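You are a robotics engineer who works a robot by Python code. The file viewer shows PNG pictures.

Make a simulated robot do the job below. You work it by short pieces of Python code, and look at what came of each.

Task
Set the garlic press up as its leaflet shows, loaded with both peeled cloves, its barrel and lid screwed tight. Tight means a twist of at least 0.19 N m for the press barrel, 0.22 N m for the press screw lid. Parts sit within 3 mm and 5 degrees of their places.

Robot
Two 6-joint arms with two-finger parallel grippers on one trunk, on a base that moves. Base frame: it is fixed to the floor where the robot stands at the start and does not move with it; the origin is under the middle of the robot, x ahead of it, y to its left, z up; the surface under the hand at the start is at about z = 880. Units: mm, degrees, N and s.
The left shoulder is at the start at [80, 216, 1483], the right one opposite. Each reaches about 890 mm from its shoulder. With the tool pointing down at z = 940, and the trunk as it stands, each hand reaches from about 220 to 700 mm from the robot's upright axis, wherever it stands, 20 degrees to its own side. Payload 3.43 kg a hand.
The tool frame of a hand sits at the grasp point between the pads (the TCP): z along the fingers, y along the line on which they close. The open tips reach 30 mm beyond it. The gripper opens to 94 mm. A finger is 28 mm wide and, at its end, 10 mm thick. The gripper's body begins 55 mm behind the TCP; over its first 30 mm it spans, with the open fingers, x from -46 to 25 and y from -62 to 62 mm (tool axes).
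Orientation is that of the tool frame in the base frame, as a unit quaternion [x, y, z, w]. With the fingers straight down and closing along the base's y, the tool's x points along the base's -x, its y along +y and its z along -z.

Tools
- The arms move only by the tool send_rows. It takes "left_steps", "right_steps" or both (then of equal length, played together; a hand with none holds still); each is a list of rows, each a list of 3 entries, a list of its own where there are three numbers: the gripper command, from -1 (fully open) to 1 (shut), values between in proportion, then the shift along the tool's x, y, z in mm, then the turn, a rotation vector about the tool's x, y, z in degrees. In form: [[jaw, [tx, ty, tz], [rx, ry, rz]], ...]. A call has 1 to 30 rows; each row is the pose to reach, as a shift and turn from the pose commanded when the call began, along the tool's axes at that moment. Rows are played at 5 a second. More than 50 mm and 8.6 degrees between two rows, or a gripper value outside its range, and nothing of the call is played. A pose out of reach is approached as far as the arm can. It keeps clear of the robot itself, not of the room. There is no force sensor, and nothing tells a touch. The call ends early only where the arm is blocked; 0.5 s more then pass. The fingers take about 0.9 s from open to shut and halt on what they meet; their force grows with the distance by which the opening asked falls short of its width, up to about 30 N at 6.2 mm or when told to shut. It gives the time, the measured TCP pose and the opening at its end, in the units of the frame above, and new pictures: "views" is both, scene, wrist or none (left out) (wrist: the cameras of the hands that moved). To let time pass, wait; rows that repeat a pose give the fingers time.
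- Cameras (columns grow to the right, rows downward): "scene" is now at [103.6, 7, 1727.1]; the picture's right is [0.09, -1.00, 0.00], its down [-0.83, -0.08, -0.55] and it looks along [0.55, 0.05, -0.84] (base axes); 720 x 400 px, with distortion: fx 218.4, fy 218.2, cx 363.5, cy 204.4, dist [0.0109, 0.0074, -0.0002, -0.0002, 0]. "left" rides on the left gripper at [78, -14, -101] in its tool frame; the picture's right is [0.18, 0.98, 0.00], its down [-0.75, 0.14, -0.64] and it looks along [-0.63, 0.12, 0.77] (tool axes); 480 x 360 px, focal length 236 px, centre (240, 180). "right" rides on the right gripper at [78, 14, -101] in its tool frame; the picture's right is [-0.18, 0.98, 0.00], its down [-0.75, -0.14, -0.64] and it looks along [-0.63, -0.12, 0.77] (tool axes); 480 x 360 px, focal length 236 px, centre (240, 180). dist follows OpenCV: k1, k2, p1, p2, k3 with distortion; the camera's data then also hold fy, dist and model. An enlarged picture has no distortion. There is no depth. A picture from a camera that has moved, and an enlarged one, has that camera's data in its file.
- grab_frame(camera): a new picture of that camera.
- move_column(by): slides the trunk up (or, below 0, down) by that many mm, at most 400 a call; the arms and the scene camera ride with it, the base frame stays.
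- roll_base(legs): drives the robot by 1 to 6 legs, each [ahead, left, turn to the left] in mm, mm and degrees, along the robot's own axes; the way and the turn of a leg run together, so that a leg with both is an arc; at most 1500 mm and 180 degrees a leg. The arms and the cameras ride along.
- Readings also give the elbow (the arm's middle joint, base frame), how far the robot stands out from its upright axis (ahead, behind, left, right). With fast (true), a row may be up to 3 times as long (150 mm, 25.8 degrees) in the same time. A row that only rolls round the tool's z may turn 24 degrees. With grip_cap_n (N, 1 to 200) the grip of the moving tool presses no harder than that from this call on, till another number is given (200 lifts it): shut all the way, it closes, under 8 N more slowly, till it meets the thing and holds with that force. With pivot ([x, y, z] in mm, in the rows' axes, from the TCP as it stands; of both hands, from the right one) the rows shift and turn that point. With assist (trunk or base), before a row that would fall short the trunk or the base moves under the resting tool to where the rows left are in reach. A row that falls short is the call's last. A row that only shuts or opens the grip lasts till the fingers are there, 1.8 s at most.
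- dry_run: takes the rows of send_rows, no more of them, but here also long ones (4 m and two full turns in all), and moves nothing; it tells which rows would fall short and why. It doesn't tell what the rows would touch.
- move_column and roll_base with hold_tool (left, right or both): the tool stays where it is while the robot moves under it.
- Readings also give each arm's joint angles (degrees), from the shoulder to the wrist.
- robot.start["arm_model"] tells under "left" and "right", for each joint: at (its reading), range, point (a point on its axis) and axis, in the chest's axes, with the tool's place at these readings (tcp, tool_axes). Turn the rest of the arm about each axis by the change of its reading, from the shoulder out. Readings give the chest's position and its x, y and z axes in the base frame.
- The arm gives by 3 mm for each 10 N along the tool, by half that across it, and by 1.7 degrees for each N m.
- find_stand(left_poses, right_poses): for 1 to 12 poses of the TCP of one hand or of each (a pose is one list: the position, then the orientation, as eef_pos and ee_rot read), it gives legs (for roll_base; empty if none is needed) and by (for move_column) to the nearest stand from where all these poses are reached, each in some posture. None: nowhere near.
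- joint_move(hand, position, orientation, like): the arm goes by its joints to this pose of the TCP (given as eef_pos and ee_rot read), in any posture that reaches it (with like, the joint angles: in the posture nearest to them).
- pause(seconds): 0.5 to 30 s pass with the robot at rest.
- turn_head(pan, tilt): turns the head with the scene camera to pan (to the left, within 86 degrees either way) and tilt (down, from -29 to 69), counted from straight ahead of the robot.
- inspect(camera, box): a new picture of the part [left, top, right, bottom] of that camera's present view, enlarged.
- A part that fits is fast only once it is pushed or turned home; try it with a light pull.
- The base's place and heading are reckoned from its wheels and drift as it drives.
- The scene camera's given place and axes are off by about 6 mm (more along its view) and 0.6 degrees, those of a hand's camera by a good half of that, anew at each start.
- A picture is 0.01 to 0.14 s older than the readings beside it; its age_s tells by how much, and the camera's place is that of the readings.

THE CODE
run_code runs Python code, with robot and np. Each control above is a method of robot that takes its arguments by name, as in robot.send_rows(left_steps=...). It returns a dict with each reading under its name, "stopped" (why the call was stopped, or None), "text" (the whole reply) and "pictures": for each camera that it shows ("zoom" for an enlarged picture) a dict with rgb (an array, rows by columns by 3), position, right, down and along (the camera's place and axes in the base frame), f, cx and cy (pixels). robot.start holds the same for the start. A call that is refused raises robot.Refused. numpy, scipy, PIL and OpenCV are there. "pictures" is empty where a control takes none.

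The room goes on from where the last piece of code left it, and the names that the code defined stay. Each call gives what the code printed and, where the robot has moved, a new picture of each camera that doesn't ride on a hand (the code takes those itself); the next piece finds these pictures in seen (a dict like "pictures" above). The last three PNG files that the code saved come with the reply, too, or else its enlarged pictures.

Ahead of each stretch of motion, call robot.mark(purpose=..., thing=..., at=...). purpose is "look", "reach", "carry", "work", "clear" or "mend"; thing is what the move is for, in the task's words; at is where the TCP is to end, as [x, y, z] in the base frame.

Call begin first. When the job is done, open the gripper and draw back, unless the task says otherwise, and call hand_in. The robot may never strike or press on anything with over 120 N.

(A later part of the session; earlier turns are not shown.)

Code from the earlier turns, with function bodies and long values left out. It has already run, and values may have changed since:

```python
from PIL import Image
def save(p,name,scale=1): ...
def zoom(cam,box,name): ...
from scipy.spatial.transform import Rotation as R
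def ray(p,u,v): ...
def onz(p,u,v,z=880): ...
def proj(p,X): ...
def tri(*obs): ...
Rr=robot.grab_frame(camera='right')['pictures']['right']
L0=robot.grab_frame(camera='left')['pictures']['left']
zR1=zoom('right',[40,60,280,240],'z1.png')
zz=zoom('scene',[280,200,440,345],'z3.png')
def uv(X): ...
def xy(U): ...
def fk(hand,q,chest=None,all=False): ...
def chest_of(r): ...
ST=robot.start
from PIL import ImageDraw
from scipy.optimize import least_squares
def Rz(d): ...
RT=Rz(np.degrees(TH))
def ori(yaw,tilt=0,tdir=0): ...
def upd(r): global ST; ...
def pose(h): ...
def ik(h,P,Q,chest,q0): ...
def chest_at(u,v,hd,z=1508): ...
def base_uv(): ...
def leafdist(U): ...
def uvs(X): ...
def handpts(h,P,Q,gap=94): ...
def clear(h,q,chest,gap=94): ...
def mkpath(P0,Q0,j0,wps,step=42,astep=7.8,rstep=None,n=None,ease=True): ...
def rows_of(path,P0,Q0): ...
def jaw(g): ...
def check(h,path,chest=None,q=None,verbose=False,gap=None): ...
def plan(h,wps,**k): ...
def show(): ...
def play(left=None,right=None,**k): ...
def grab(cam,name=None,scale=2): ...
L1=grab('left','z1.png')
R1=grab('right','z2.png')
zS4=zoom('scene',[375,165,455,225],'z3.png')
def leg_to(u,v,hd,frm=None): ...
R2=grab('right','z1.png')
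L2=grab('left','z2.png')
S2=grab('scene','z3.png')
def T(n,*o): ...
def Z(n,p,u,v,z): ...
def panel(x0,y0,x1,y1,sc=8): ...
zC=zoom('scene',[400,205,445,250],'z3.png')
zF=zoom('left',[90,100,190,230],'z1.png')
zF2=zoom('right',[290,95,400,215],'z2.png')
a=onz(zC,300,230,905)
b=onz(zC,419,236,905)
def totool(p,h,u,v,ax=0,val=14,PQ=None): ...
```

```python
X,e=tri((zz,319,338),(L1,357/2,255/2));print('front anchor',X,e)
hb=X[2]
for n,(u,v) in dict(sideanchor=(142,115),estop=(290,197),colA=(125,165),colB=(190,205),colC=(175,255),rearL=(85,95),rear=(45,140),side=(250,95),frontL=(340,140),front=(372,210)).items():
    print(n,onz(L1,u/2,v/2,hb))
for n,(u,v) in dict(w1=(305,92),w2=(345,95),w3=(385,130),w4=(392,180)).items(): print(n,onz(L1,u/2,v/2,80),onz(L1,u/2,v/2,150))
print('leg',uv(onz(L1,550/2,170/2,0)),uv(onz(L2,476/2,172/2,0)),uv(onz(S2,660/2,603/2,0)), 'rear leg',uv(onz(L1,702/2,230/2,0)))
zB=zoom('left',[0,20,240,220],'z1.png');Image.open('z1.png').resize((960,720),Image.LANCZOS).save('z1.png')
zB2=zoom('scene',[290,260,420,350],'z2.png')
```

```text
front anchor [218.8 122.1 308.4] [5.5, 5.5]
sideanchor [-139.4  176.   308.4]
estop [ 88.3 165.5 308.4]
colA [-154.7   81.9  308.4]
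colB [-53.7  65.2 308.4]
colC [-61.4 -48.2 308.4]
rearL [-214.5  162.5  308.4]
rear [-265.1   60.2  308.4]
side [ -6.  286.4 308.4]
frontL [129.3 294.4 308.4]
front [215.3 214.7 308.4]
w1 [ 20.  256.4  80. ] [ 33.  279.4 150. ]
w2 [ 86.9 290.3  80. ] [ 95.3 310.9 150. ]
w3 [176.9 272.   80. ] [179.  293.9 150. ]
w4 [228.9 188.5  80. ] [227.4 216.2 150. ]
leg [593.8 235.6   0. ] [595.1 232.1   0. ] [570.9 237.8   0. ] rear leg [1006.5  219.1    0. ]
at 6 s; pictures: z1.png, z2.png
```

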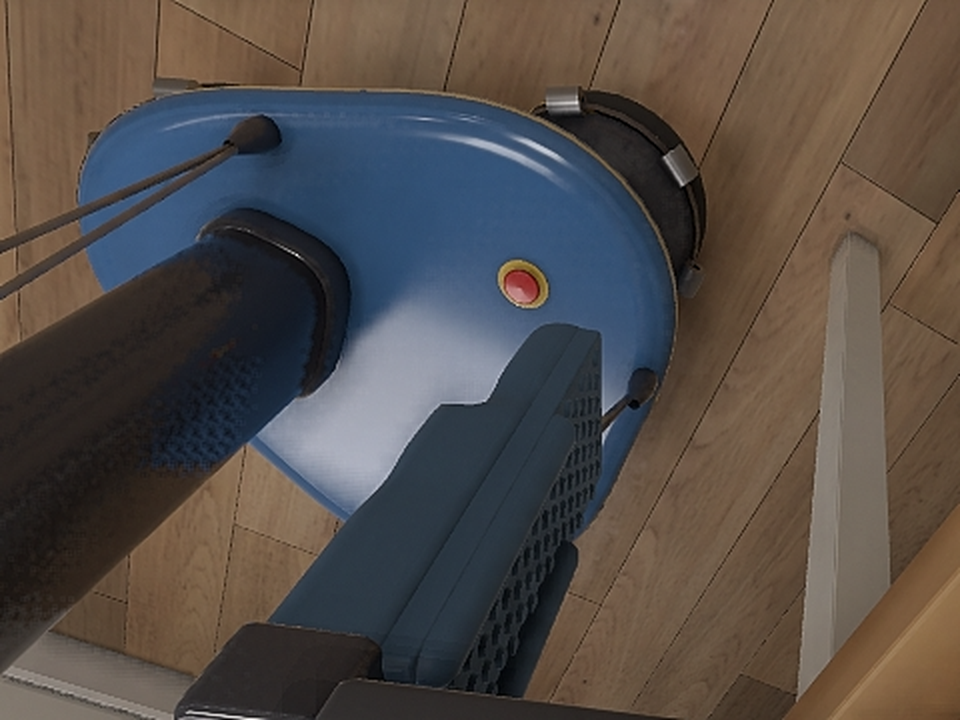

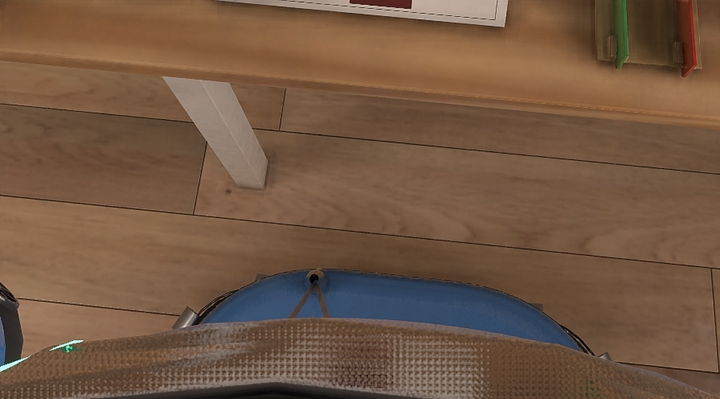

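```python
LEAF=[dict(u0=583,u1=738,v0=-103,v1=321,z1=1148),dict(u0=593,u1=748,v0=392,v1=820,z1=1148),dict(u0=862,u1=1015,v0=-680,v1=-255,z1=1150)]
CS=np.array([865.,398,890]);SYAW=0.;BAR=np.array([850.,265,880])
def fingerpts(gap):
    L=[]
    for z in np.r_[np.arange(30,-45,-4.)]:
        t=9 if z>5 else 14
        for x in np.linspace(-14,14,5):
            for y in(0 if z>6 else -2.5*(abs(x)>10 and gap>5),t/2,t):
                L+=[[x,gap/2+y,z],[x,-gap/2-y,z]]
    return np.array(L)
def bodypts(h):
    s=1 if h=='right' else -1;L=[]
    for z in(-55,-70,-85,-105,-125):
        for x in(-46,-28,-10,8,25):
            for y in np.linspace(-62,62,9): L.append([x,y,z])
    for x in(60,80,98):
        for y in(-20,0,20):
            for z in(-88,-105,-128): L.append([x,y+14*s,z])
    return np.array(L)
def sd_box(p,lo,hi):
    c=(np.array(lo)+hi)/2;e=(np.array(hi)-lo)/2;q=np.abs(p-c)-e
    return np.linalg.norm(np.maximum(q,0),axis=1)+np.minimum(q.max(1),0)
def sd_tube(p,c,r0,r1,z0,z1):
    r=np.linalg.norm(p[:,:2]-np.array(c)[:2],axis=1)
    return sd_box(np.c_[r,p[:,2]],[r0,z0],[r1,z1])
def sd_stand(U):
    p=(U-CS)@Rz(SYAW)
    return dict(ring=sd_tube(p,[0,0],25.5,37,50,62.5).min(),col=np.minimum(sd_box(p,[46,-16.5,0],[75,16.5,62.5]),sd_box(p,[33,-14.5,50],[47,14.5,62.5])).min(),plate=sd_box(p,[-55,-55,-10],[85,55,0]).min(),
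      barrel=np.minimum(sd_tube(U,BAR,-99,25,880,952),sd_tube(U,BAR,-99,33,909,916)).min())
def local(h,P,Q,gap):
    return sd_stand(uvs(P+np.vstack([fingerpts(gap),bodypts(h)])@Q.T))
def cupdist(P,Q,gap,c):
    p=uvs(P+fingerpts(gap)@Q.T)-c;r=np.linalg.norm(p[:,:2],axis=1)
    d=np.where(p[:,2]<25,r-(25.2+2.7*p[:,2]/24.5),99);side=np.arange(len(d))%2
    return d[side==0].min(),d[side==1].min()
def pushpose(c,phi,yaw,tau,tdir,gap,hmin=4):
    Q=ori(yaw,tau,tdir);fp=uvs(fingerpts(gap)@Q.T);z=c[2]+hmin-fp[:,2].min()
    tip=uvs(Q[:,2]*30)[0];e=np.array([-np.cos(np.radians(phi)),-np.sin(np.radians(phi))])
    x0=c[:2]+40*e-tip[:2]
    def f(x):
        a,b=cupdist(xy([x[0],x[1],z]),Q,gap,c);return [a,b,0.003*(x-x0)@np.array([-e[1],e[0]])]
    x=least_squares(f,x0,diff_step=1e-4).x
    return xy([x[0],x[1],z]),Q
q0=np.array([20,45,0,20,0,-60,0.])
for base in[(425,-130,45),(425,-150,45),(425,-170,45)]:
  ch=chest_at(*base,z=1505)
  for phi,tdir,tau,gap in[(45,80,26,14),(45,90,28,14),(55,80,24,14),(55,90,26,14),(55,100,29,14),(65,80,23,14),(65,90,24,14)]:
    for flip in (0,):
      P,Q=pushpose(CS,phi,phi+flip,tau,tdir,gap)
      q,e=ik('right',P,Q,ch,q0)
      print(base,phi,tdir,tau,flip,uv(P),'e%.1f'%e,q,clear('right',q,ch,gap),{k:round(v,1) for k,v in local('right',P,Q,gap).items()})
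```

```text
(425, -130, 45) 45 80 26 0 [834.8 357.3 930. ] e0.0 [-24.5  32.7   0.   44.6   5.8 -51.8  21.9] [ 21.2 -22.4  45.9  58.8] {'ring': np.float64(1.8), 'col': np.float64(50.3), 'plate': np.float64(4.0), 'barrel': np.float64(2.9)}
(425, -130, 45) 45 90 28 0 [836.8 356.1 930.4] e0.0 [-22.3  32.4   0.   44.5  13.4 -51.6  16.4] [ 18.3 -16.4  63.4  66.2] {'ring': np.float64(0.9), 'col': np.float64(49.7), 'plate': np.float64(4.0), 'barrel': np.float64(-1.9)}
(425, -130, 45) 55 80 24 0 [840.3 353.9 929.3] e0.0 [-23.9  33.9   0.   42.8   5.6 -53.3  11.5] [ 24.8 -16.2  51.3  73.4] {'ring': np.float64(2.6), 'col': np.float64(45.3), 'plate': np.float64(4.0), 'barrel': np.float64(8.2)}
(425, -130, 45) 55 90 26 0 [842.3 352.7 930. ] e0.0 [-21.9  33.5   0.   43.1  12.4 -53.1   6.5] [ 21.8 -10.7  67.6  80.7] {'ring': np.float64(1.8), 'col': np.float64(44.7), 'plate': np.float64(4.0), 'barrel': np.float64(7.0)}
(425, -130, 45) 55 100 29 0 [844.6 351.3 930.5] e0.0 [-19.6  33.9   0.   41.6  20.6 -53.    0.4] [22.2 -0.3 87.7 90.1] {'ring': np.float64(1.4), 'col': np.float64(44.3), 'plate': np.float64(4.0), 'barrel': np.float64(4.6)}
(425, -130, 45) 65 80 23 0 [846.4 351.1 928.5] e0.0 [-23.3  34.7   0.   41.6   5.6 -53.9   0.8] [ 27.  -11.5  57.4  82.7] {'ring': np.float64(2.8), 'col': np.float64(40.3), 'plate': np.float64(4.0), 'barrel': np.float64(16.7)}
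(425, -130, 45) 65 90 24 0 [848.3 350.3 929.3] e0.0 [-21.5  35.1   0.   40.7  11.5 -54.2  -3.5] [27.7 -3.6 72.8 89.3] {'ring': np.float64(2.6), 'col': np.float64(39.6), 'plate': np.float64(4.0), 'barrel': np.float64(15.9)}
(425, -150, 45) 45 80 26 0 [834.8 357.3 930. ] e0.0 [-25.2  38.8   0.   33.5   5.9 -46.8  22.2] [44.6 -6.8 45.9 58.8] {'ring': np.float64(1.8), 'col': np.float64(50.3), 'plate': np.float64(4.0), 'barrel': np.float64(2.9)}
(425, -150, 45) 45 90 28 0 [836.8 356.1 930.4] e0.0 [-23.1  38.5   0.   33.5  13.9 -46.6  15.9] [42.  -0.6 63.4 66.2] {'ring': np.float64(0.9), 'col': np.float64(49.7), 'plate': np.float64(4.0), 'barrel': np.float64(-1.9)}
(425, -150, 45) 55 80 24 0 [840.3 353.9 929.3] e0.0 [-24.7  40.5   0.   30.7   5.7 -47.7  11.7] [51.6  1.1 51.3 73.4] {'ring': np.float64(2.6), 'col': np.float64(45.3), 'plate': np.float64(4.0), 'barrel': np.float64(8.2)}
(425, -150, 45) 55 90 26 0 [842.3 352.7 930. ] e0.0 [-22.7  39.9   0.   31.3  13.  -47.7   6. ] [48.3  6.4 67.6 80.7] {'ring': np.float64(1.8), 'col': np.float64(44.7), 'plate': np.float64(4.0), 'barrel': np.float64(7.0)}
(425, -150, 45) 55 100 29 0 [844.6 351.3 930.5] e0.0 [-20.5  40.6   0.   29.2  21.9 -47.4  -1.3] [51.3 15.9 87.7 90.1] {'ring': np.float64(1.4), 'col': np.float64(44.3), 'plate': np.float64(4.0), 'barrel': np.float64(4.6)}
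(425, -150, 45) 65 80 23 0 [846.4 351.1 928.5] e0.0 [-24.   41.7   0.   28.5   5.8 -47.8   1. ] [56.6  7.2 57.4 82.7] {'ring': np.float64(2.8), 'col': np.float64(40.3), 'plate': np.float64(4.0), 'barrel': np.float64(16.7)}
(425, -150, 45) 65 90 24 0 [848.3 350.3 929.3] e0.0 [-22.3  42.4   0.   27.1  12.2 -47.8  -4.2] [59.5 16.4 72.8 89.3] {'ring': np.float64(2.6), 'col': np.float64(39.6), 'plate': np.float64(4.0), 'barrel': np.float64(15.9)}
(425, -170, 45) 45 80 26 0 [834.8 357.3 930. ] e3.8 [-25.9  49.5   0.   12.5   6.7 -36.2  21.4] [95.  13.3 44.  57.1] {'ring': np.float64(1.8), 'col': np.float64(50.3), 'plate': np.float64(4.0), 'barrel': np.float64(2.9)}
(425, -170, 45) 45 90 28 0 [836.8 356.1 930.4] e3.5 [-23.9  49.2   0.   12.5  16.5 -36.2  12.8] [93.4 23.7 61.5 64.4] {'ring': np.float64(0.9), 'col': np.float64(49.7), 'plate': np.float64(4.0), 'barrel': np.float64(-1.9)}
(425, -170, 45) 55 80 24 0 [840.3 353.9 929.3] e6.5 [-25.4  49.8   0.   12.5   6.2 -38.4  11.4] [96.8 18.7 48.2 70.5] {'ring': np.float64(2.6), 'col': np.float64(45.3), 'plate': np.float64(4.0), 'barrel': np.float64(8.2)}
(425, -170, 45) 55 90 26 0 [842.3 352.7 930. ] e5.7 [-23.5  49.6   0.   12.5  14.9 -38.2   3.8] [95.4 28.3 64.6 77.8] {'ring': np.float64(1.8), 'col': np.float64(44.7), 'plate': np.float64(4.0), 'barrel': np.float64(7.0)}
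(425, -170, 45) 55 100 29 0 [844.6 351.3 930.5] e7.2 [-21.4  49.2   0.   12.5  24.8 -39.1  -4.8] [94.2 37.9 83.4 86.1] {'ring': np.float64(1.4), 'col': np.float64(44.3), 'plate': np.float64(4.0), 'barrel': np.float64(4.6)}
(425, -170, 45) 65 80 23 0 [846.4 351.1 928.5] e8.2 [-24.8  50.    0.   12.5   6.2 -39.4   0.8] [97.5 23.3 53.5 78.5] {'ring': np.float64(2.8), 'col': np.float64(40.3), 'plate': np.float64(4.0), 'barrel': np.float64(16.7)}
(425, -170, 45) 65 90 24 0 [848.3 350.3 929.3] e9.1 [-23.1  49.9   0.   12.5  13.4 -40.2  -5.3] [97.6 32.9 68.  84.4] {'ring': np.float64(2.6), 'col': np.float64(39.6), 'plate': np.float64(4.0), 'barrel': np.float64(15.9)}
at 6 s; pictures: none, as the robot has not moved
```

```python
def pol(r,phi,z): return CS+np.array([-r*np.cos(np.radians(phi)),-r*np.sin(np.radians(phi)),z])
for base in[(425,-60,45),(425,-90,45),(425,-110,45),(425,-130,45),(400,-60,60)]:
  ch=chest_at(*base,z=1505)
  print(base)
  for n,U,Q,gap in[('down',pol(80,45,62),ori(45),56),('set',pol(42,45,42),ori(45),56),('back',pol(74,45,44),ori(45,8,225),14),('push',pol(52,45,44),ori(45),14),('in',pol(-5,0,48),ori(20,7,0),0),('bar',BAR+[0,0,86],ori(45),50),('above',pol(80,45,130),ori(45),56),('barring',CS+[0,0,160],ori(45),50)]:
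      P=xy(U);q,e=ik('right',P,Q,ch,q0)
      print('  ',n,U,'e%.1f'%e,q,clear('right',q,ch,gap))
```

```text
(425, -60, 45)
   down [808.4 341.4 952. ] e0.0 [-25.7  29.7   0.   57.6   0.  -87.3  25.7] [ 14.7 -19.1  31.5  13. ]
   set [835.3 368.3 932. ] e0.0 [-24.   40.8   0.   34.2   0.  -75.   24. ] [52.3 11.5 49.1 46.4]
   back [812.7 345.7 934. ] e0.0 [-24.1  39.6   0.   36.5   3.3 -83.4  23.6] [47.1  7.3 47.5 31. ]
   push [828.2 361.2 934. ] e0.0 [-24.4  37.3   0.   41.    0.  -78.3  24.4] [38.   0.  44.4 39.1]
   in [870. 398. 938.] e10.2 [-24.1  52.5   0.   12.5  -7.3 -61.7  52.4] [111.   43.   51.5  45.5]
   bar [850. 265. 966.] e0.0 [-17.8  19.1   0.   76.8  -0.  -95.9  17.8] [-11.7 -29.8  70.1  42. ]
   above [ 808.4  341.4 1020. ] e0.0 [ -25.7   29.     0.    71.     0.  -100.    25.7] [13.1  1.5 31.5  1.4]
   barring [ 865.  398. 1050.] e0.0 [-22.4  44.7   0.   48.6   0.  -93.3  22.4] [70.8 66.4 75.6 44. ]
(425, -90, 45)
   down [808.4 341.4 952. ] e0.0 [-26.7  36.7   0.   45.5   0.  -82.2  26.7] [37.6 -1.6 31.5 13. ]
   set [835.3 368.3 932. ] e9.9 [-25.   52.    0.   12.5   0.  -63.6  25. ] [108.5  34.4  48.4  41.8]
   back [812.7 345.7 934. ] e7.5 [-25.2  52.    0.   12.5   3.6 -71.   23.9] [108.1  32.9  47.   27.5]
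   push [828.2 361.2 934. ] e2.3 [-25.5  51.9   0.   12.5   0.  -64.2  25.5] [107.7  30.8  44.4  38.1]
   in [870. 398. 938.] e31.2 [-25.1  53.3   0.   12.5  -7.3 -60.7  53.2] [115.6  42.8  48.3  42.1]
   bar [850. 265. 966.] e0.0 [-19.4  24.    0.   69.4   0.  -93.4  19.4] [ -6.4 -18.7  70.1  42. ]
   above [ 808.4  341.4 1020. ] e0.0 [-26.7  34.6   0.   61.6   0.  -96.2  26.7] [30.2 16.  31.5  1.4]
   barring [ 865.  398. 1050.] e0.0 [-23.4  54.4   0.   29.8   0.  -84.1  23.4] [121.6  99.7  75.6  44. ]
(425, -110, 45)
   down [808.4 341.4 952. ] e0.0 [-27.3  42.9   0.   34.    0.  -76.9  27.3] [63.8 12.  31.5 13. ]
   set [835.3 368.3 932. ] e23.8 [-25.7  52.6   0.   12.5   0.  -62.9  25.7] [111.8  34.1  49.8  35.8]
   back [812.7 345.7 934. ] e21.1 [-25.8  52.6   0.   12.5   3.6 -70.2  24.5] [111.6  32.8  48.   21.3]
   push [828.2 361.2 934. ] e16.2 [-26.1  52.5   0.   12.5   0.  -63.5  26.1] [111.1  30.5  45.8  32.1]
   in [870. 398. 938.] e45.4 [-25.6  53.9   0.   12.5  -7.2 -60.1  53.7] [118.6  42.7  50.2  46. ]
   bar [850. 265. 966.] e0.0 [-20.4  27.5   0.   63.8   0.  -91.3  20.4] [  1.7 -10.   70.1  42. ]
   above [ 808.4  341.4 1020. ] e0.0 [-27.3  38.8   0.   54.2   0.  -92.9  27.3] [46.3 28.2 31.5  1.4]
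   barring [ 865.  398. 1050.] e8.1 [-24.1  62.9   0.   12.5   0.  -74.6  24.1] [170.9 119.6  73.1  39.3]
(425, -130, 45)
   down [808.4 341.4 952. ] e3.8 [-27.9  53.7   0.   12.5   0.  -65.8  27.9] [118.   25.6  29.3  11.5]
   set [835.3 368.3 932. ] e37.9 [-26.3  53.2   0.   12.5   0.  -62.1  26.3] [115.   33.9  42.8  30.1]
   back [812.7 345.7 934. ] e34.9 [-26.5  53.2   0.   12.5   3.7 -69.5  25.2] [115.   32.6  40.2  15.4]
   push [828.2 361.2 934. ] e30.3 [-26.7  53.1   0.   12.5   0.  -62.7  26.7] [114.4  30.2  38.6  26.3]
   in [870. 398. 938.] e59.8 [-26.2  54.4   0.   12.5  -7.2 -59.4  54.1] [121.6  42.6  48.5  39.6]
   bar [850. 265. 966.] e0.0 [-21.3  31.3   0.   57.5   0.  -88.8  21.3] [13.6 -0.7 70.1 42. ]
   above [ 808.4  341.4 1020. ] e0.0 [-27.9  43.7   0.   45.1   0.  -88.8  27.9] [67.9 44.  31.5  1.4]
   barring [ 865.  398. 1050.] e22.9 [-24.7  63.3   0.   12.5   0.  -73.5  24.7] [173.  119.8  69.8  27.7]
(400, -60, 60)
   down [808.4 341.4 952. ] e0.0 [ -7.6  19.7   0.   73.4  -0.  -93.1  22.6] [  3.7 -37.7  31.5  13. ]
   set [835.3 368.3 932. ] e0.0 [ -5.9  27.1   0.   58.3  -0.  -85.4  20.9] [  4.8 -26.5  49.1  46.4]
   back [812.7 345.7 934. ] e0.0 [ -6.1  26.4   0.   59.4   2.9 -93.3  21.1] [  3.9 -29.1  47.5  31. ]
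   push [828.2 361.2 934. ] e0.0 [ -6.3  25.1   0.   61.9  -0.  -87.   21.3] [  2.5 -33.6  44.4  39.1]
   in [870. 398. 938.] e0.0 [ -6.3  34.2   0.   47.   -6.5 -78.5  47.4] [25.2 -4.2 55.2 50.3]
   bar [850. 265. 966.] e0.0 [  1.5  11.3   0.   87.8  -0.  -99.1  13.5] [ -2.8 -35.7  70.1  42. ]
   above [ 808.4  341.4 1020. ] e0.0 [  -7.6   20.2    0.    84.9   -0.  -105.1   22.6] [  3.5 -15.3  31.5   1.4]
   barring [ 865.  398. 1050.] e0.0 [  -4.4   33.9    0.    68.1   -0.  -102.    19.4] [22.7 32.  75.6 44. ]
at 6 s; pictures: none, as the robot has not moved
```

```python
def torobot(X):
    x,y,h=ST['robot x, y, heading'];return Rz(-h)@(np.array(X)-[x,y,0])
def plane(p,a,b):
    o,d1=ray(p,*a);_,d2=ray(p,*b);n=np.cross(d1,d2);return o,n/np.linalg.norm(n)
zW=zoom('left',[140,110,200,160],'z1.png');Image.open('z1.png').resize((960,720),Image.LANCZOS).save('z1.png')
zW2=zoom('scene',[330,312,370,345],'z2.png')
zW3=zoom('left',[0,40,110,220],'z3.png');Image.open('z3.png').resize((960,720),Image.LANCZOS).save('z3.png')
A,e=tri((zB2,315,275),(zB,643/2,384/2));print(torobot(A),e)
o2,n2=plane(zB,(640/2,392/2),(603/2,425/2))
for b in((293,317),(328,317)):
    o1,n1=plane(zB2,(315,280),b);d=np.cross(n1,n2);d/=d[2]
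    print([torobot(A+d*(z-A[2])) for z in(600,870,1200,1500)])
```

```text
[220.7 121.9 306.2] [3.1, 3.1]
[array([152.5, 120.7, 600. ]), array([ 89.9, 119.7, 870. ]), array([  13.3,  118.4, 1200. ]), array([ -56.3,  117.2, 1500. ])]
[array([131.7,  60.7, 600. ]), array([ 49.8,   4.5, 870. ]), array([ -50.2,  -64.2, 1200. ]), array([-141.1, -126.7, 1500. ])]
at 6 s; pictures: z1.png, z2.png, z3.png
```

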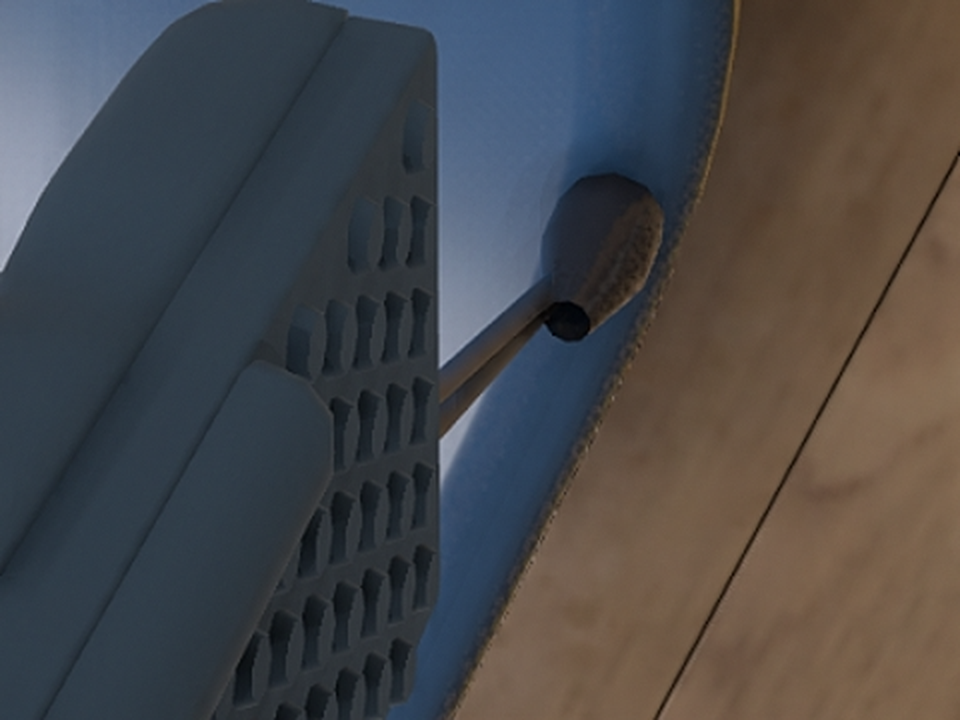

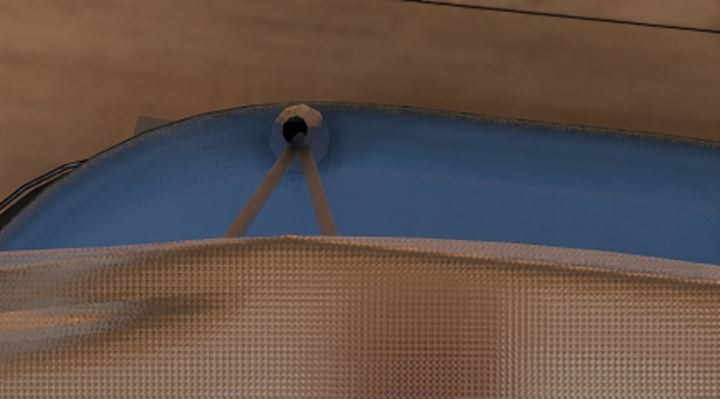

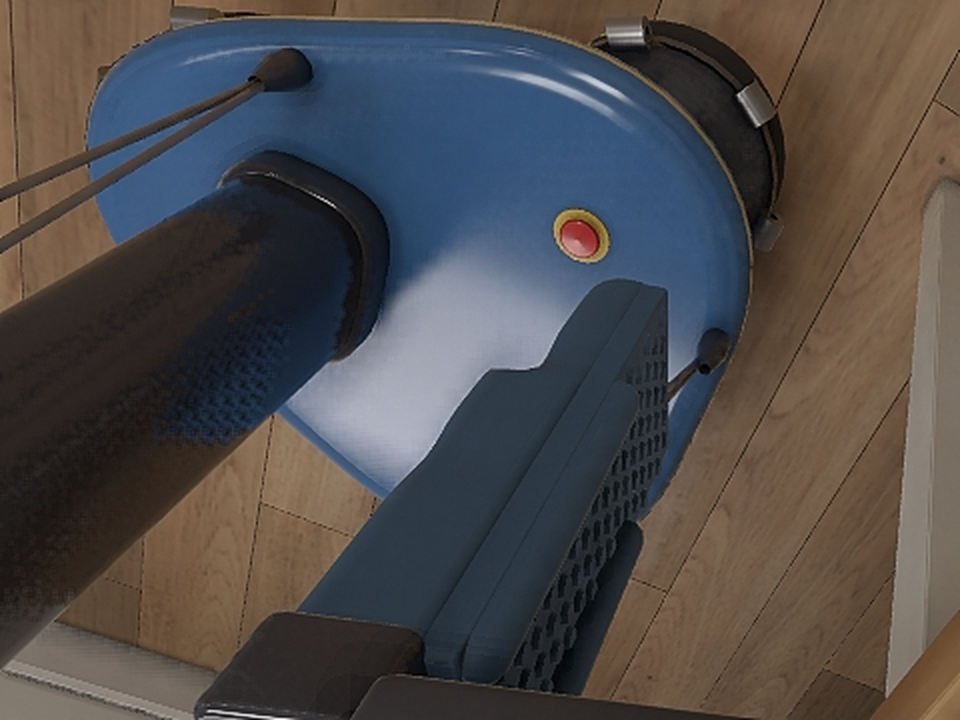

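```python
fmt=lambda d:' '.join('%s %.1f'%(k,v) for k,v in d.items())
for base in[(455,-80,45),(455,-95,45),(455,-110,45)]:
  ch=chest_at(*base,z=1506)
  print(base)
  for n,U,Q,gap in[('above',pol(80,50,110),ori(45),56),('down',pol(80,50,62),ori(45),56),('down lean',pol(80,50,62),ori(45,6,250),56),('set',pol(42,45,44),ori(45),56),('back',pol(74,45,44),ori(45,8,225),14),('barring',CS+[0,0,160],ori(45),50)]:
      P=xy(U);q,e=ik('right',P,Q,ch,q0)
      print('  ',n,U,'e%.1f'%e,q,clear('right',q,ch,gap),fmt(local('right',P,Q,gap)))
for base in[(455,-155,45),(455,-168,45),(455,-190,45)]:
  ch=chest_at(*base,z=1506);print(base)
  for phi,tdir,tau,gap,d in[(55,90,27,14,0),(60,90,26,14,0),(60,100,29,14,0),(50,90,18,14,18),(45,100,10,14,35),(45,130,14,14,35)]:
      P,Q=pushpose(pol(d,45,0),phi,phi,tau,tdir,gap,5)
      q,e=ik('right',P,Q,ch,q0)
      print('  ',phi,tdir,tau,d,uv(P),'e%.1f'%e,q,clear('right',q,ch,gap),fmt(local('right',P,Q,gap)))
  P=xy(BAR+[0,0,86]);q,e=ik('right',P,ori(70),ch,q0);print('   bar','e%.1f'%e,q,clear('right',q,ch,60))
```

```text
(455, -80, 45)
   above [ 813.6  336.7 1000. ] e0.0 [-28.7  30.3   0.   65.1   0.  -95.4  28.7] [10.4  1.8 35.2  2.4] ring 36.5 col 80.7 plate 80.2 barrel 24.1
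   down [813.6 336.7 952. ] e0.0 [-28.7  31.3   0.   54.7   0.  -86.   28.7] [14.  -9.6 35.3 17.4] ring 31.3 col 72.0 plate 32.6 barrel 10.0
   down lean [813.6 336.7 952. ] e0.0 [-28.6  36.8   0.   44.9   0.4 -87.7  28.6] [35.3  7.1 39.3 18. ] ring 31.0 col 66.1 plate 30.5 barrel 11.0
   set [835.3 368.3 934. ] e0.0 [-27.5  44.8   0.   26.7   0.  -71.5  27.5] [72.4 28.5 48.9 45.4] ring 0.9 col 37.7 plate 14.0 barrel 34.3
   back [812.7 345.7 934. ] e0.0 [-27.7  43.6   0.   28.6   3.8 -79.3  26.8] [66.5 24.1 47.5 31. ] ring 20.3 col 45.0 plate 12.3 barrel 35.7
   barring [ 865.  398. 1050.] e0.0 [-25.7  47.    0.   44.1   0.  -91.1  25.7] [84.7 79.  75.6 44. ] ring 67.5 col 67.5 plate 130.0 barrel 103.7
(455, -95, 45)
   above [ 813.6  336.7 1000. ] e0.0 [-29.2  33.2   0.   60.1   0.  -93.4  29.2] [21.2  9.5 35.2  2.4] ring 36.5 col 80.7 plate 80.2 barrel 24.1
   down [813.6 336.7 952. ] e0.0 [-29.2  34.8   0.   48.6   0.  -83.5  29.2] [27.5 -0.3 35.3 17.4] ring 31.3 col 72.0 plate 32.6 barrel 10.0
   down lean [813.6 336.7 952. ] e0.0 [-29.   41.4   0.   36.4   0.4 -83.8  28.9] [55.8 19.3 39.3 18. ] ring 31.0 col 66.1 plate 30.5 barrel 11.0
   set [835.3 368.3 934. ] e5.9 [-28.   52.    0.   12.5   0.  -63.9  28. ] [109.9  40.1  48.7  42.8] ring 0.9 col 37.7 plate 14.0 barrel 34.3
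   back [812.7 345.7 934. ] e4.5 [-28.1  51.7   0.   12.5   4.  -70.9  26.6] [108.5  37.6  47.3  29. ] ring 20.3 col 45.0 plate 12.3 barrel 35.7
   barring [ 865.  398. 1050.] e0.0 [-26.2  51.9   0.   34.6   0.  -86.5  26.2] [110.5  95.4  75.6  44. ] ring 67.5 col 67.5 plate 130.0 barrel 103.7
(455, -110, 45)
   above [ 813.6  336.7 1000. ] e0.0 [-29.6  36.4   0.   54.5   0.  -91.   29.6] [34.1 18.4 35.2  2.4] ring 36.5 col 80.7 plate 80.2 barrel 24.1
   down [813.6 336.7 952. ] e0.0 [-29.6  38.9   0.   41.2   0.  -80.2  29.6] [44.8 10.8 35.3 17.4] ring 31.3 col 72.0 plate 32.6 barrel 10.0
   down lean [813.6 336.7 952. ] e0.0 [-29.4  48.6   0.   22.3   0.5 -76.9  29.3] [91.6 32.3 39.3 18. ] ring 31.0 col 66.1 plate 30.5 barrel 11.0
   set [835.3 368.3 934. ] e16.5 [-28.4  52.4   0.   12.5   0.  -63.3  28.4] [112.2  39.9  49.8  38.6] ring 0.9 col 37.7 plate 14.0 barrel 34.3
   back [812.7 345.7 934. ] e14.9 [-28.6  52.2   0.   12.5   4.  -70.3  27.1] [111.   37.5  48.3  24.6] ring 20.3 col 45.0 plate 12.3 barrel 35.7
   barring [ 865.  398. 1050.] e0.5 [-26.6  62.6   0.   12.5   0.  -75.1  26.6] [171.9 120.1  75.5  44.3] ring 67.5 col 67.5 plate 130.0 barrel 103.7
(455, -155, 45)
   55 90 27 0 [842.3 352.1 931.1] e0.0 [-25.7  36.5   0.   37.4  11.5 -48.8  10.1] [34.4  6.  67.8 81.1] ring 2.0 col 44.8 plate 5.0 barrel 6.7
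   60 90 26 0 [845.2 350.8 930.8] e0.0 [-25.5  37.3   0.   36.2  11.1 -49.4   5.1] [38.   9.5 70.2 86. ] ring 2.2 col 42.3 plate 5.0 barrel 10.6
   60 100 29 0 [847.6 349.5 931.4] e0.0 [-23.2  37.4   0.   35.3  19.7 -49.2  -1.7] [39.4 19.2 90.3 95.8] ring 1.3 col 41.8 plate 5.0 barrel 10.1
   50 90 18 18 [826.6 345.9 930. ] e0.0 [-28.   41.5   0.   30.3   6.3 -54.7  20.2] [56.4 13.1 49.6 54.5] ring 15.1 col 55.9 plate 7.2 barrel 12.1
   45 100 10 35 [812.1 341.2 928.2] e5.2 [-29.5  51.    0.   12.5   5.3 -54.1  26.8] [104.3  24.   38.2  32.5] ring 27.6 col 59.0 plate 7.7 barrel 19.1
   45 130 14 35 [813.9 341.5 928.3] e10.6 [-26.9  51.    0.   12.5  14.2 -55.9  19.8] [105.2  41.7  63.   40.9] ring 25.4 col 51.6 plate 5.6 barrel 14.2
   bar e0.0 [-25.2  34.1   0.   52.4   0.  -86.6   0.2] [24.1 15.  70.1 65.7]
(455, -168, 45)
   55 90 27 0 [842.3 352.1 931.1] e0.0 [-26.2  41.6   0.   27.8  12.1 -44.3   9.4] [57.7 18.8 67.8 81.1] ring 2.0 col 44.8 plate 5.0 barrel 6.7
   60 90 26 0 [845.2 350.8 930.8] e0.0 [-25.9  42.8   0.   25.7  11.8 -44.4   4.3] [63.6 23.5 70.2 86. ] ring 2.2 col 42.3 plate 5.0 barrel 10.6
   60 100 29 0 [847.6 349.5 931.4] e0.0 [-23.7  43.1   0.   24.4  21.2 -44.1  -3.6] [66.4 33.1 90.3 95.8] ring 1.3 col 41.8 plate 5.0 barrel 10.1
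   50 90 18 18 [826.6 345.9 930. ] e1.9 [-28.4  50.4   0.   12.5   7.1 -45.6  19.3] [101.1  28.2  48.8  53.7] ring 15.1 col 55.9 plate 7.2 barrel 12.1
   45 100 10 35 [812.1 341.2 928.2] e14.7 [-29.9  51.4   0.   12.5   5.1 -53.7  27.3] [106.4  23.6  34.8  28.8] ring 27.6 col 59.0 plate 7.7 barrel 19.1
   45 130 14 35 [813.9 341.5 928.3] e19.9 [-27.3  51.4   0.   12.5  14.  -55.4  20.4] [107.1  41.1  59.1  36.8] ring 25.4 col 51.6 plate 5.6 barrel 14.2
   bar e0.0 [-25.6  37.2   0.   46.9   0.  -84.2   0.6] [37.5 22.7 70.1 65.7]
(455, -190, 45)
   55 90 27 0 [842.3 352.1 931.1] e10.5 [-26.9  49.6   0.   12.5  13.5 -36.4   8. ] [97.9 33.9 62.8 76.2] ring 2.0 col 44.8 plate 5.0 barrel 6.7
   60 90 26 0 [845.2 350.8 930.8] e11.9 [-26.7  49.8   0.   12.5  12.8 -37.4   3.3] [99.  36.3 64.7 80.1] ring 2.2 col 42.3 plate 5.0 barrel 10.6
   60 100 29 0 [847.6 349.5 931.4] e12.4 [-24.6  49.4   0.   12.5  23.  -37.9  -5.5] [98.6 46.7 83.7 89. ] ring 1.3 col 41.8 plate 5.0 barrel 10.1
   50 90 18 18 [826.6 345.9 930. ] e18.2 [-29.1  51.1   0.   12.5   6.7 -45.   20.2] [104.5  27.4  42.5  47.1] ring 15.1 col 55.9 plate 7.2 barrel 12.1
   45 100 10 35 [812.1 341.2 928.2] e30.7 [-30.5  52.1   0.   12.5   5.  -53.   28. ] [109.8  23.   29.7  22.7] ring 27.6 col 59.0 plate 7.7 barrel 19.1
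   45 130 14 35 [813.9 341.5 928.3] e35.6 [-28.   52.1   0.   12.5  13.8 -54.5  21.3] [110.4  40.3  53.   30. ] ring 25.4 col 51.6 plate 5.6 barrel 14.2
   bar e0.0 [-26.3  43.9   0.   34.5   0.  -78.4   1.3] [68.8 41.8 70.1 65.7]
at 6 s; pictures: none, as the robot has not moved
```

```python
def zoom2(cam,box,name,s=2):
    p=robot.inspect(camera=cam,box=[int(b) for b in box])['pictures']['zoom']
    if name: save(p,name,s)
    return p
zA=zoom2('right',[120,125,200,185],'z1.png')
zB_=zoom2('right',[285,95,365,155],'z2.png')
zC_=zoom2('right',[30,170,430,310],'z3.png')
PQ2=pose('right')
```

```text
at 6 s; pictures: z1.png, z2.png, z3.png
```

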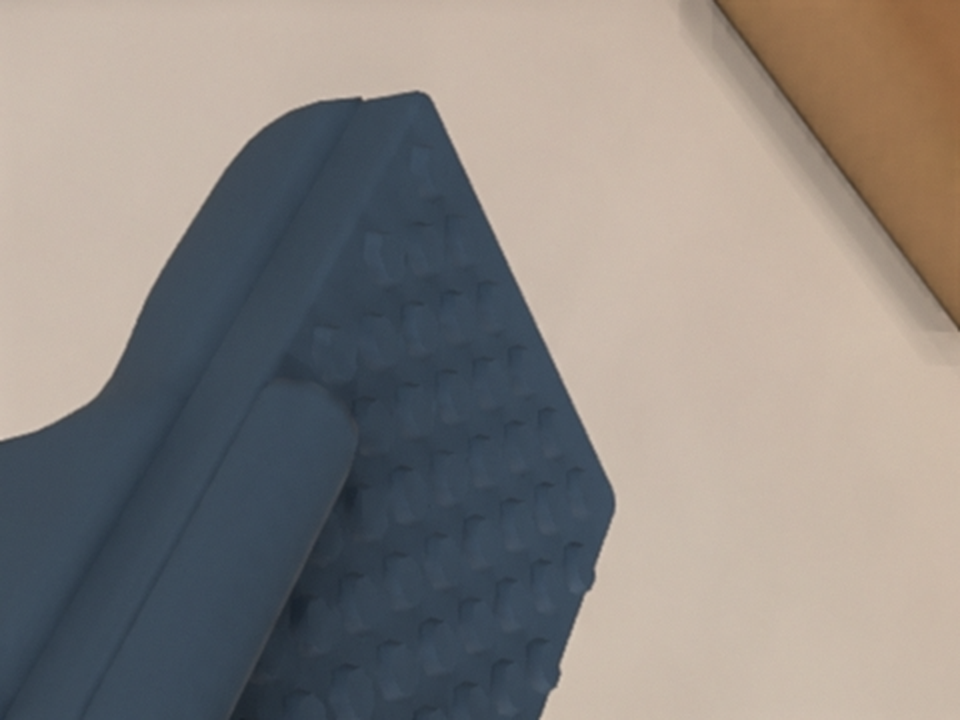

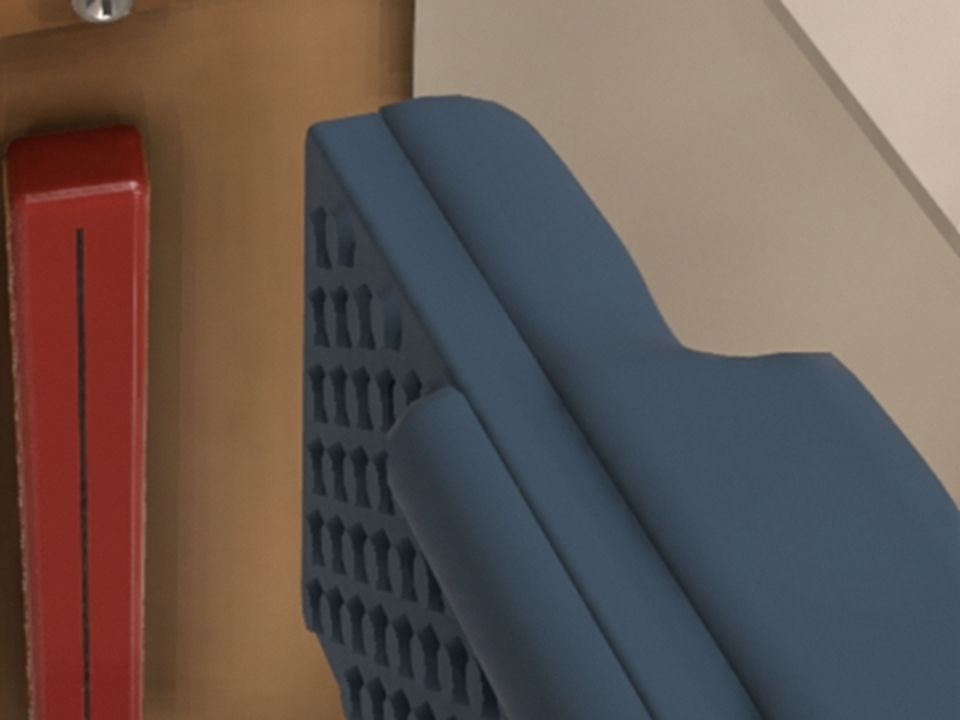

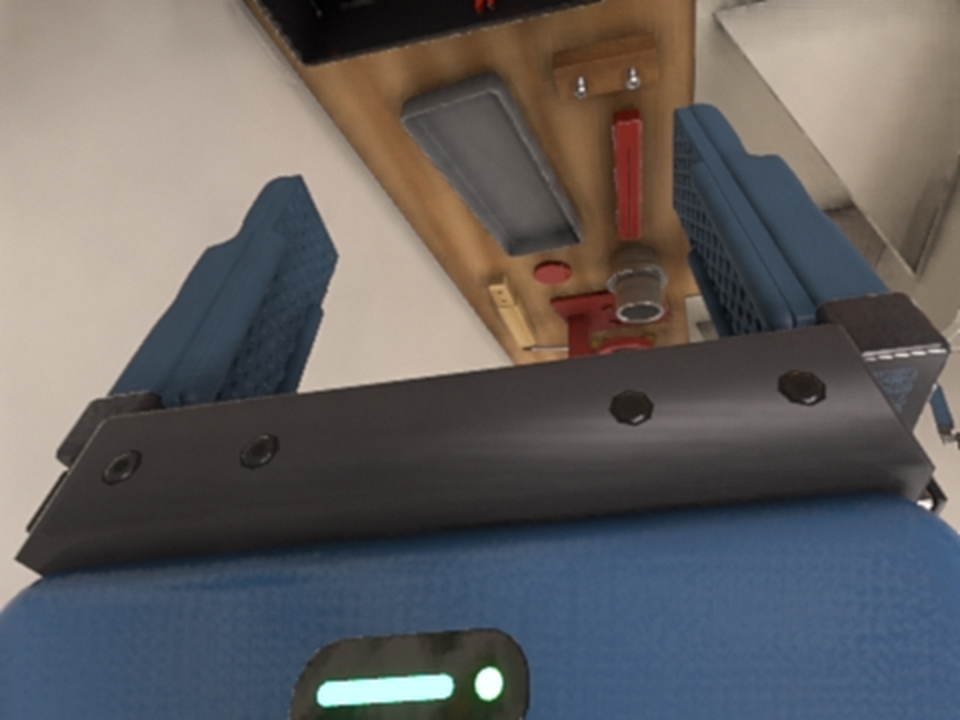

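```python
def corr(p,d):
    A=np.stack([p['right'],p['down'],p['along']],1).astype(float)
    U_,_,V_=np.linalg.svd(A);A=U_@V_
    B=A@R.from_rotvec(np.radians(d[3:6])).as_matrix();q=dict(p)
    q.update(position=np.array(p['position'])+A@d[:3],right=B[:,0],down=B[:,1],along=B[:,2]);return q
Pq,Qq=PQ2
def gripres(d,y):
    r=[]
    for p,px,X in[(zA,(427,89),(14,-47,30)),(zA,(618,497),(-14,-47,30)),(zB_,(307,124),(14,47,30)),(zB_,(302,632),(-14,47,30))]:
        X=np.array(X,float)*[y[0],1,1]
        r+=list((proj(corr(p,d),Pq+Qq@X)[0]-np.array(px)/2)/p['f']*160/0.4)
    c=corr(zC_,d)
    for i,(a,b) in enumerate([((122,467),(802,387)),((259,452),(632,408)),((104,419),(841,325)),((17,558),(933,467))]):
        X=np.array([y[1+(i>1)],y[3+2*i],y[4+2*i]])
        for px,s in((a,-1),(b,1)): r+=list((proj(c,Pq+Qq@(X*[1,s,1]))[0]-np.array(px)/2)/1.0)
    r+=[(y[0]-1)/0.03,(y[1]-25)/3,(y[2]-25)/3]
    return r+list(d[:3]/3.5)+list(d[3:]/0.35)
y0=np.r_[1,25,25,38,-62,20,-62,45,-55,45,-72]
s=least_squares(lambda x:gripres(x[:6],x[6:]),np.r_[np.zeros(6),y0])
np.set_printoptions(precision=2);print(s.x,s.cost);print(s.fun)
DR=s.x[:6].copy();YG=s.x[6:].copy()
cR=lambda p:corr(p,DR)
T('cup',(cR(R1),173,51.5),(cR(zR1),383,180))
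Z('cup',cR(R1),173,51.5,905);Z('cup',cR(zR1),383,180,905)
for n,p,a in[('divG',zC,(283,342)),('divR',zC,(408,350))]: Z(n,p,*a,930)
Z('knife',zC,190,205,895);Z('lid',zC,490,240,890);Z('cap',zC,367,78,903)
np.set_printoptions(precision=1)
```

```text
[  1.39   2.82  -0.57  -0.09   0.45  -0.04   1.    24.51  23.8   38.65 -62.54  21.23 -62.69  46.4  -54.05  46.16 -72.27] 6.441018131674431
[-0.18 -0.29  0.6   2.18  0.    0.31 -0.11 -1.98 -0.09 -0.36  0.    0.3  -0.01 -0.24  0.04  0.23  0.3  -0.19  0.27  0.22 -0.35 -0.3  -0.2   0.2  -0.16 -0.16 -0.4   0.4
  0.81 -0.16 -0.24  1.28 -0.12]
cup [ 745.61 -246.21  899.41] [0.2, 0.2]
cup [ 742.49 -248.6   905.  ]
cup [ 742.1  -244.59  905.  ]
divG [ 665.75 -196.15  930.  ]
divR [ 666.9  -250.82  930.  ]
knife [ 748.38 -161.41  895.  ]
lid [ 745.12 -304.91  890.  ]
cap [ 822.74 -248.28  903.  ]
at 6 s; pictures: none, as the robot has not moved
```

```python
CUP=np.array([743.5,-246.4,878])
YC=152
def off(yaw,e): return np.array([np.cos(np.radians(yaw)),np.sin(np.radians(yaw)),0])*e
tgt=CUP+off(YC,9)+[0,0,105]
p=plan('right',[(xy(tgt),ori(YC),jaw(76))])
check('right',p)
robot.mark(purpose='reach',thing='blue cup',at=[float(x) for x in xy(CUP+off(YC,9)+[0,0,42])])
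play(right=p);show()
R3=grab('right','z1.png')
pp=proj(cR(R3),xy(CUP+[0,0,24]))[0];print(pp)
zR5=zoom2('right',[pp[0]-70,pp[1]-60,pp[0]+70,pp[1]+45],'z2.png')
zS7=zoom2('scene',[385,170,480,260],'z3.png')
```

```text
right rows 11 ik err 0.0 clear(ua,fa,wr,hand) [206.3 106.8  97.2  63.3] q_end [  -1.7   15.7    0.    88.7    0.  -104.5 -150.5]
right at [ 736.8 -240.6  981.9] err [ 1.2  1.6 -1.1] rot err 0.5 gap 80.2
left uv [459.3 482.2 989.7] gap 94.0 q [60.9, 0.2, 0.0, 110.1, 0.2, -110.4, -130.7]
right uv [ 736.8 -240.6  981.9] gap 80.2 q [-1.7, 15.8, 0.0, 88.6, 0.3, -104.6, -150.6]
t 9.1 base [207.7 -35.7  -0.1] chest z 1482.3
[236.   94.7]
at 9 s; pictures: scene, z1.png, z2.png, z3.png
```

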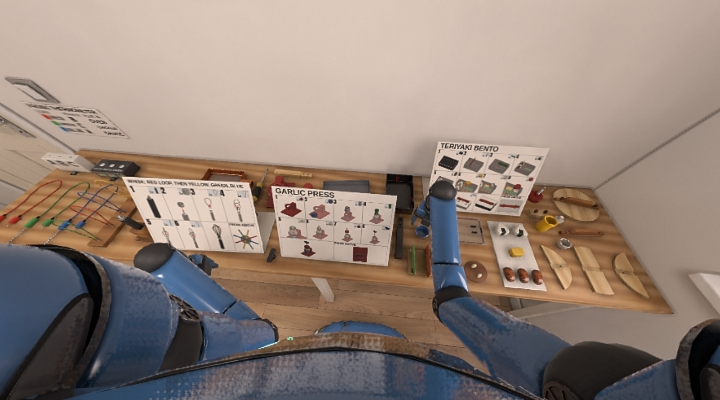

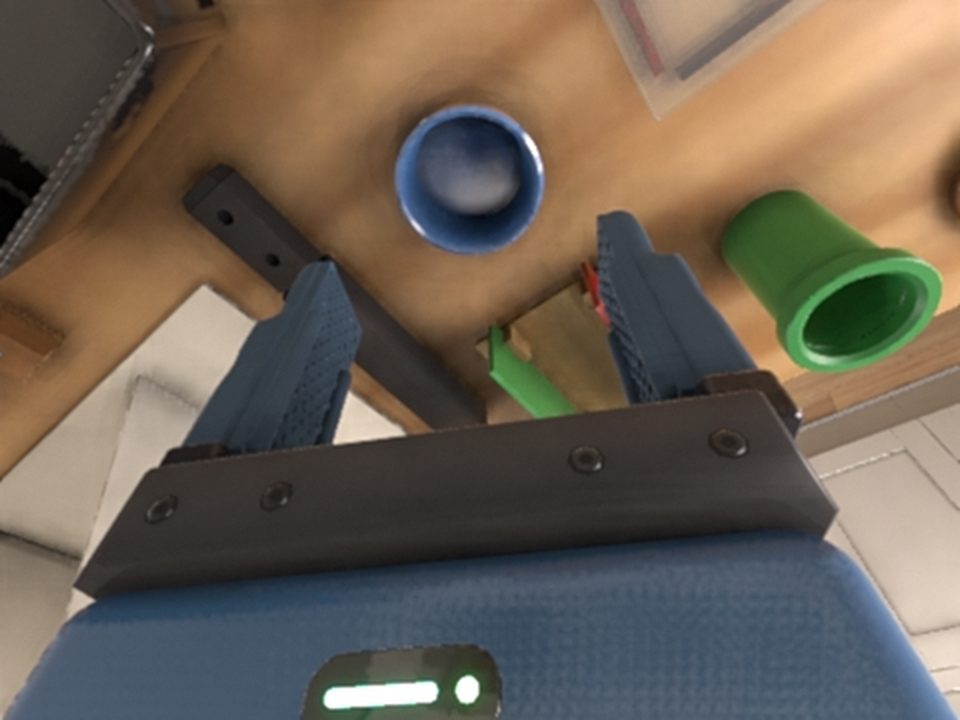

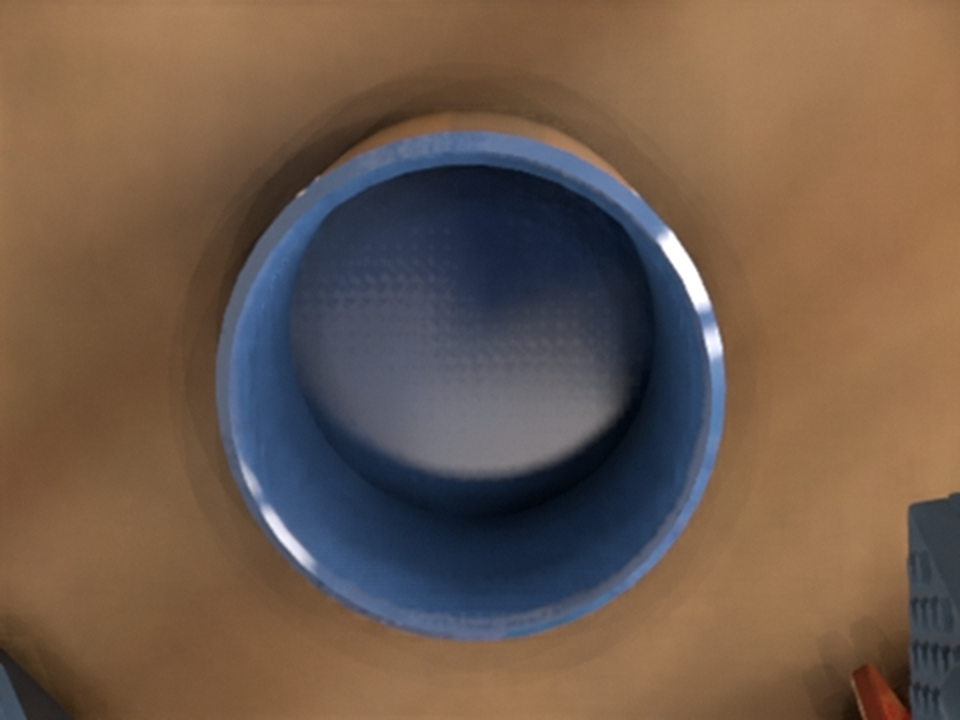

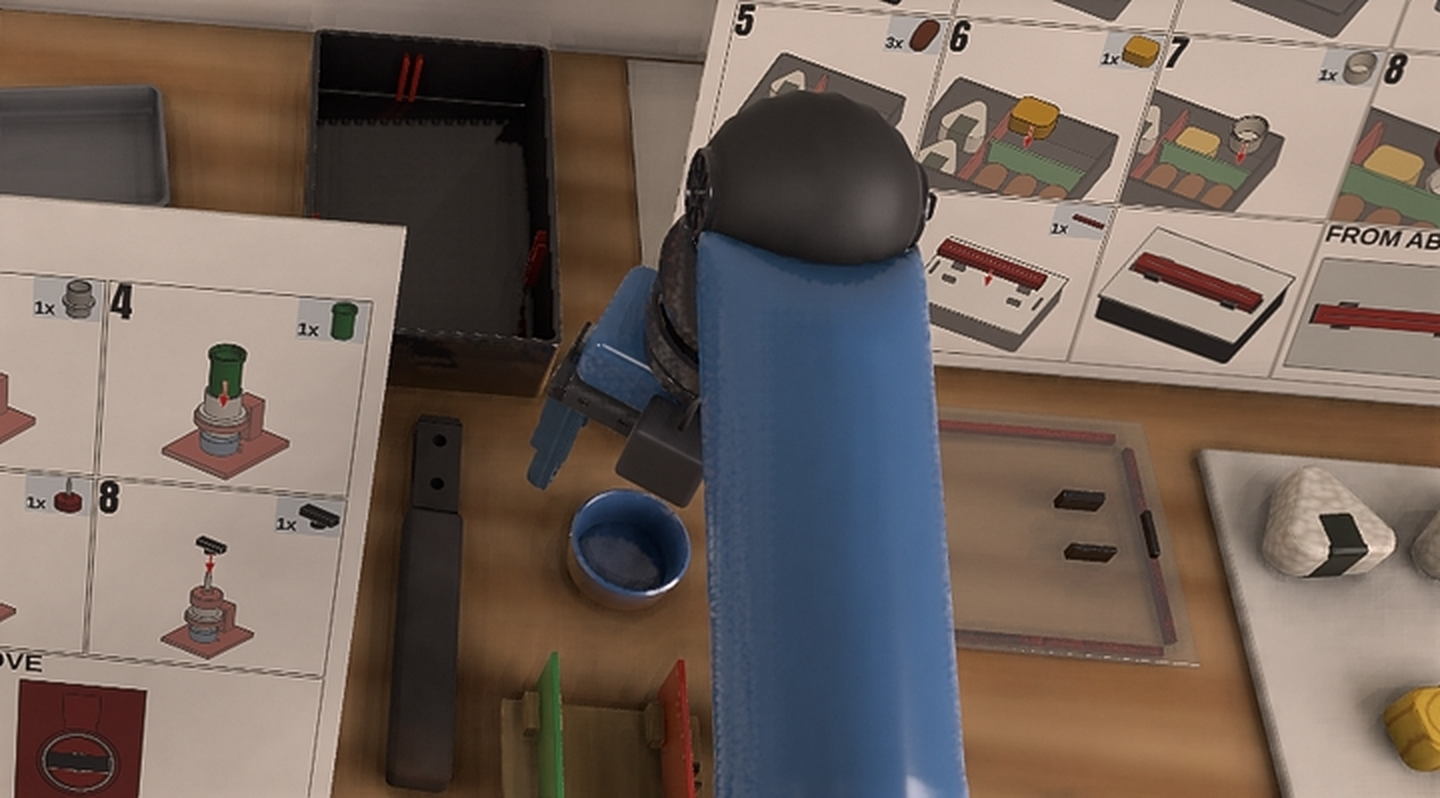

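```python
def circ(c,r,n=120,ax=None):
    t=np.linspace(0,2*np.pi,n);return np.array(c,float)+r*np.c_[np.cos(t),np.sin(t),0*t]
def fitc(p,pts,z,s=2):
    X=np.array([uv(onz(p,u/s,v/s,z))[:2] for u,v in pts]);A=np.c_[2*X,np.ones(len(X))];k=np.linalg.lstsq(A,(X**2).sum(1),rcond=None)[0]
    r=np.sqrt(k[2]+k[0]**2+k[1]**2);return np.array([k[0],k[1],z,r,np.abs(np.linalg.norm(X-k[:2],axis=1)-r).max()])
def overlay(p,name,curves,s=2,col='yellow'):
    im=Image.fromarray(p['rgb']);im=im.resize((im.width*s,im.height*s),Image.LANCZOS);d=ImageDraw.Draw(im)
    for C in curves:
        q=proj(p,np.atleast_2d(C)@RT.T)*s
        if len(q)==1: d.ellipse([q[0,0]-3,q[0,1]-3,q[0,0]+3,q[0,1]+3],outline=col)
        else: d.line([tuple(x) for x in q],fill=col)
    im.save(name)
pts=[(217,380),(723,370),(465,131),(480,640),(300,197),(640,200),(320,590),(640,580)]
for z in(898,902,906): print(fitc(cR(zR5),pts,z))
T('knife hole',(cR(R3),225/2,217/2),(cR(R1),372/2,208/2),(cR(Rr),576/2,308/2))
T('knife hole',(cR(R1),372/2,208/2),(cR(Rr),576/2,308/2))
T('leaflet foot',(cR(R3),206/2,285/2),(cR(R2),642/2,20/2))
T('leaflet foot',(cR(R3),206/2,285/2),(cR(R1),418/2,225/2))
T('gusset',(cR(R3),135/2,377/2),(cR(R2),656/2,132/2))
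r=robot.grab_frame(camera='right');print(r.get('right_finger_gap'),r.keys())
```

```text
[ 743.3 -244.9  898.    29.2    0.2]
[ 744.4 -245.9  902.    28.6    0.2]
[ 745.6 -246.8  906.    27.9    0.2]
knife hole [ 796.  -157.   895.8] [0.4, 0.6, 0.8]
knife hole [ 795.  -157.4  897. ] [0.6, 0.6]
leaflet foot [ 784.  -110.6  883.5] [1.7, 1.7]
leaflet foot [ 782.1 -106.4  879.5] [0.0, 0.0]
gusset [774.6 -31.5 890.3] [0.1, 0.1]
None dict_keys(['stopped', 'text', 'taken', 'pictures'])
at 9 s; pictures: none, as the robot has not moved
```

```python
def camT(p):
    A=np.stack([p['right'],p['down'],p['along']],1).astype(float);U_,_,V_=np.linalg.svd(A);return np.array(p['position'],float),U_@V_
c,A=camT(zA);CAMR={'right':(Qq.T@(c-Pq),Qq.T@A)}
c,A=camT(L0);P_=np.array(robot.start['left_eef_pos']);Q_=R.from_quat(robot.start['left_ee_rot']).as_matrix();CAMR['left']=(Q_.T@(c-P_),Q_.T@A)
print(CAMR)
def toolof(p,h='right'):
    c,A=camT(p);Q=A@CAMR[h][1].T;return c-Q@CAMR[h][0],Q
P_,Q_=toolof(grab('right'));print(uv(P_),tgt,R.from_matrix(Q_@ori(YC).T).as_rotvec(degrees=True))
print(r['text'],r['taken'])
r=robot.dry_run(right_steps=[[jaw(76),[0,0,0],[0,0,0]]]);print(r.keys())
```

```text
{'right': (array([ 76.9,  15.3, -98.2]), array([[-0.2, -0.8, -0.6],
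       [ 1. , -0.1, -0.1],
       [ 0. , -0.6,  0.8]])), 'left': (array([  78.1,  -14.5, -101.5]), array([[ 0.2, -0.8, -0.6],
       [ 1. ,  0.1,  0.1],
       [ 0. , -0.6,  0.8]]))}
[ 737.2 -240.6  984.5] [ 735.6 -242.2  983. ] [0.1 0.3 0.1]
taken 
dict_keys(['stopped', 'text', 'every row is in reach', 'pictures'])
at 9 s; pictures: scene
```

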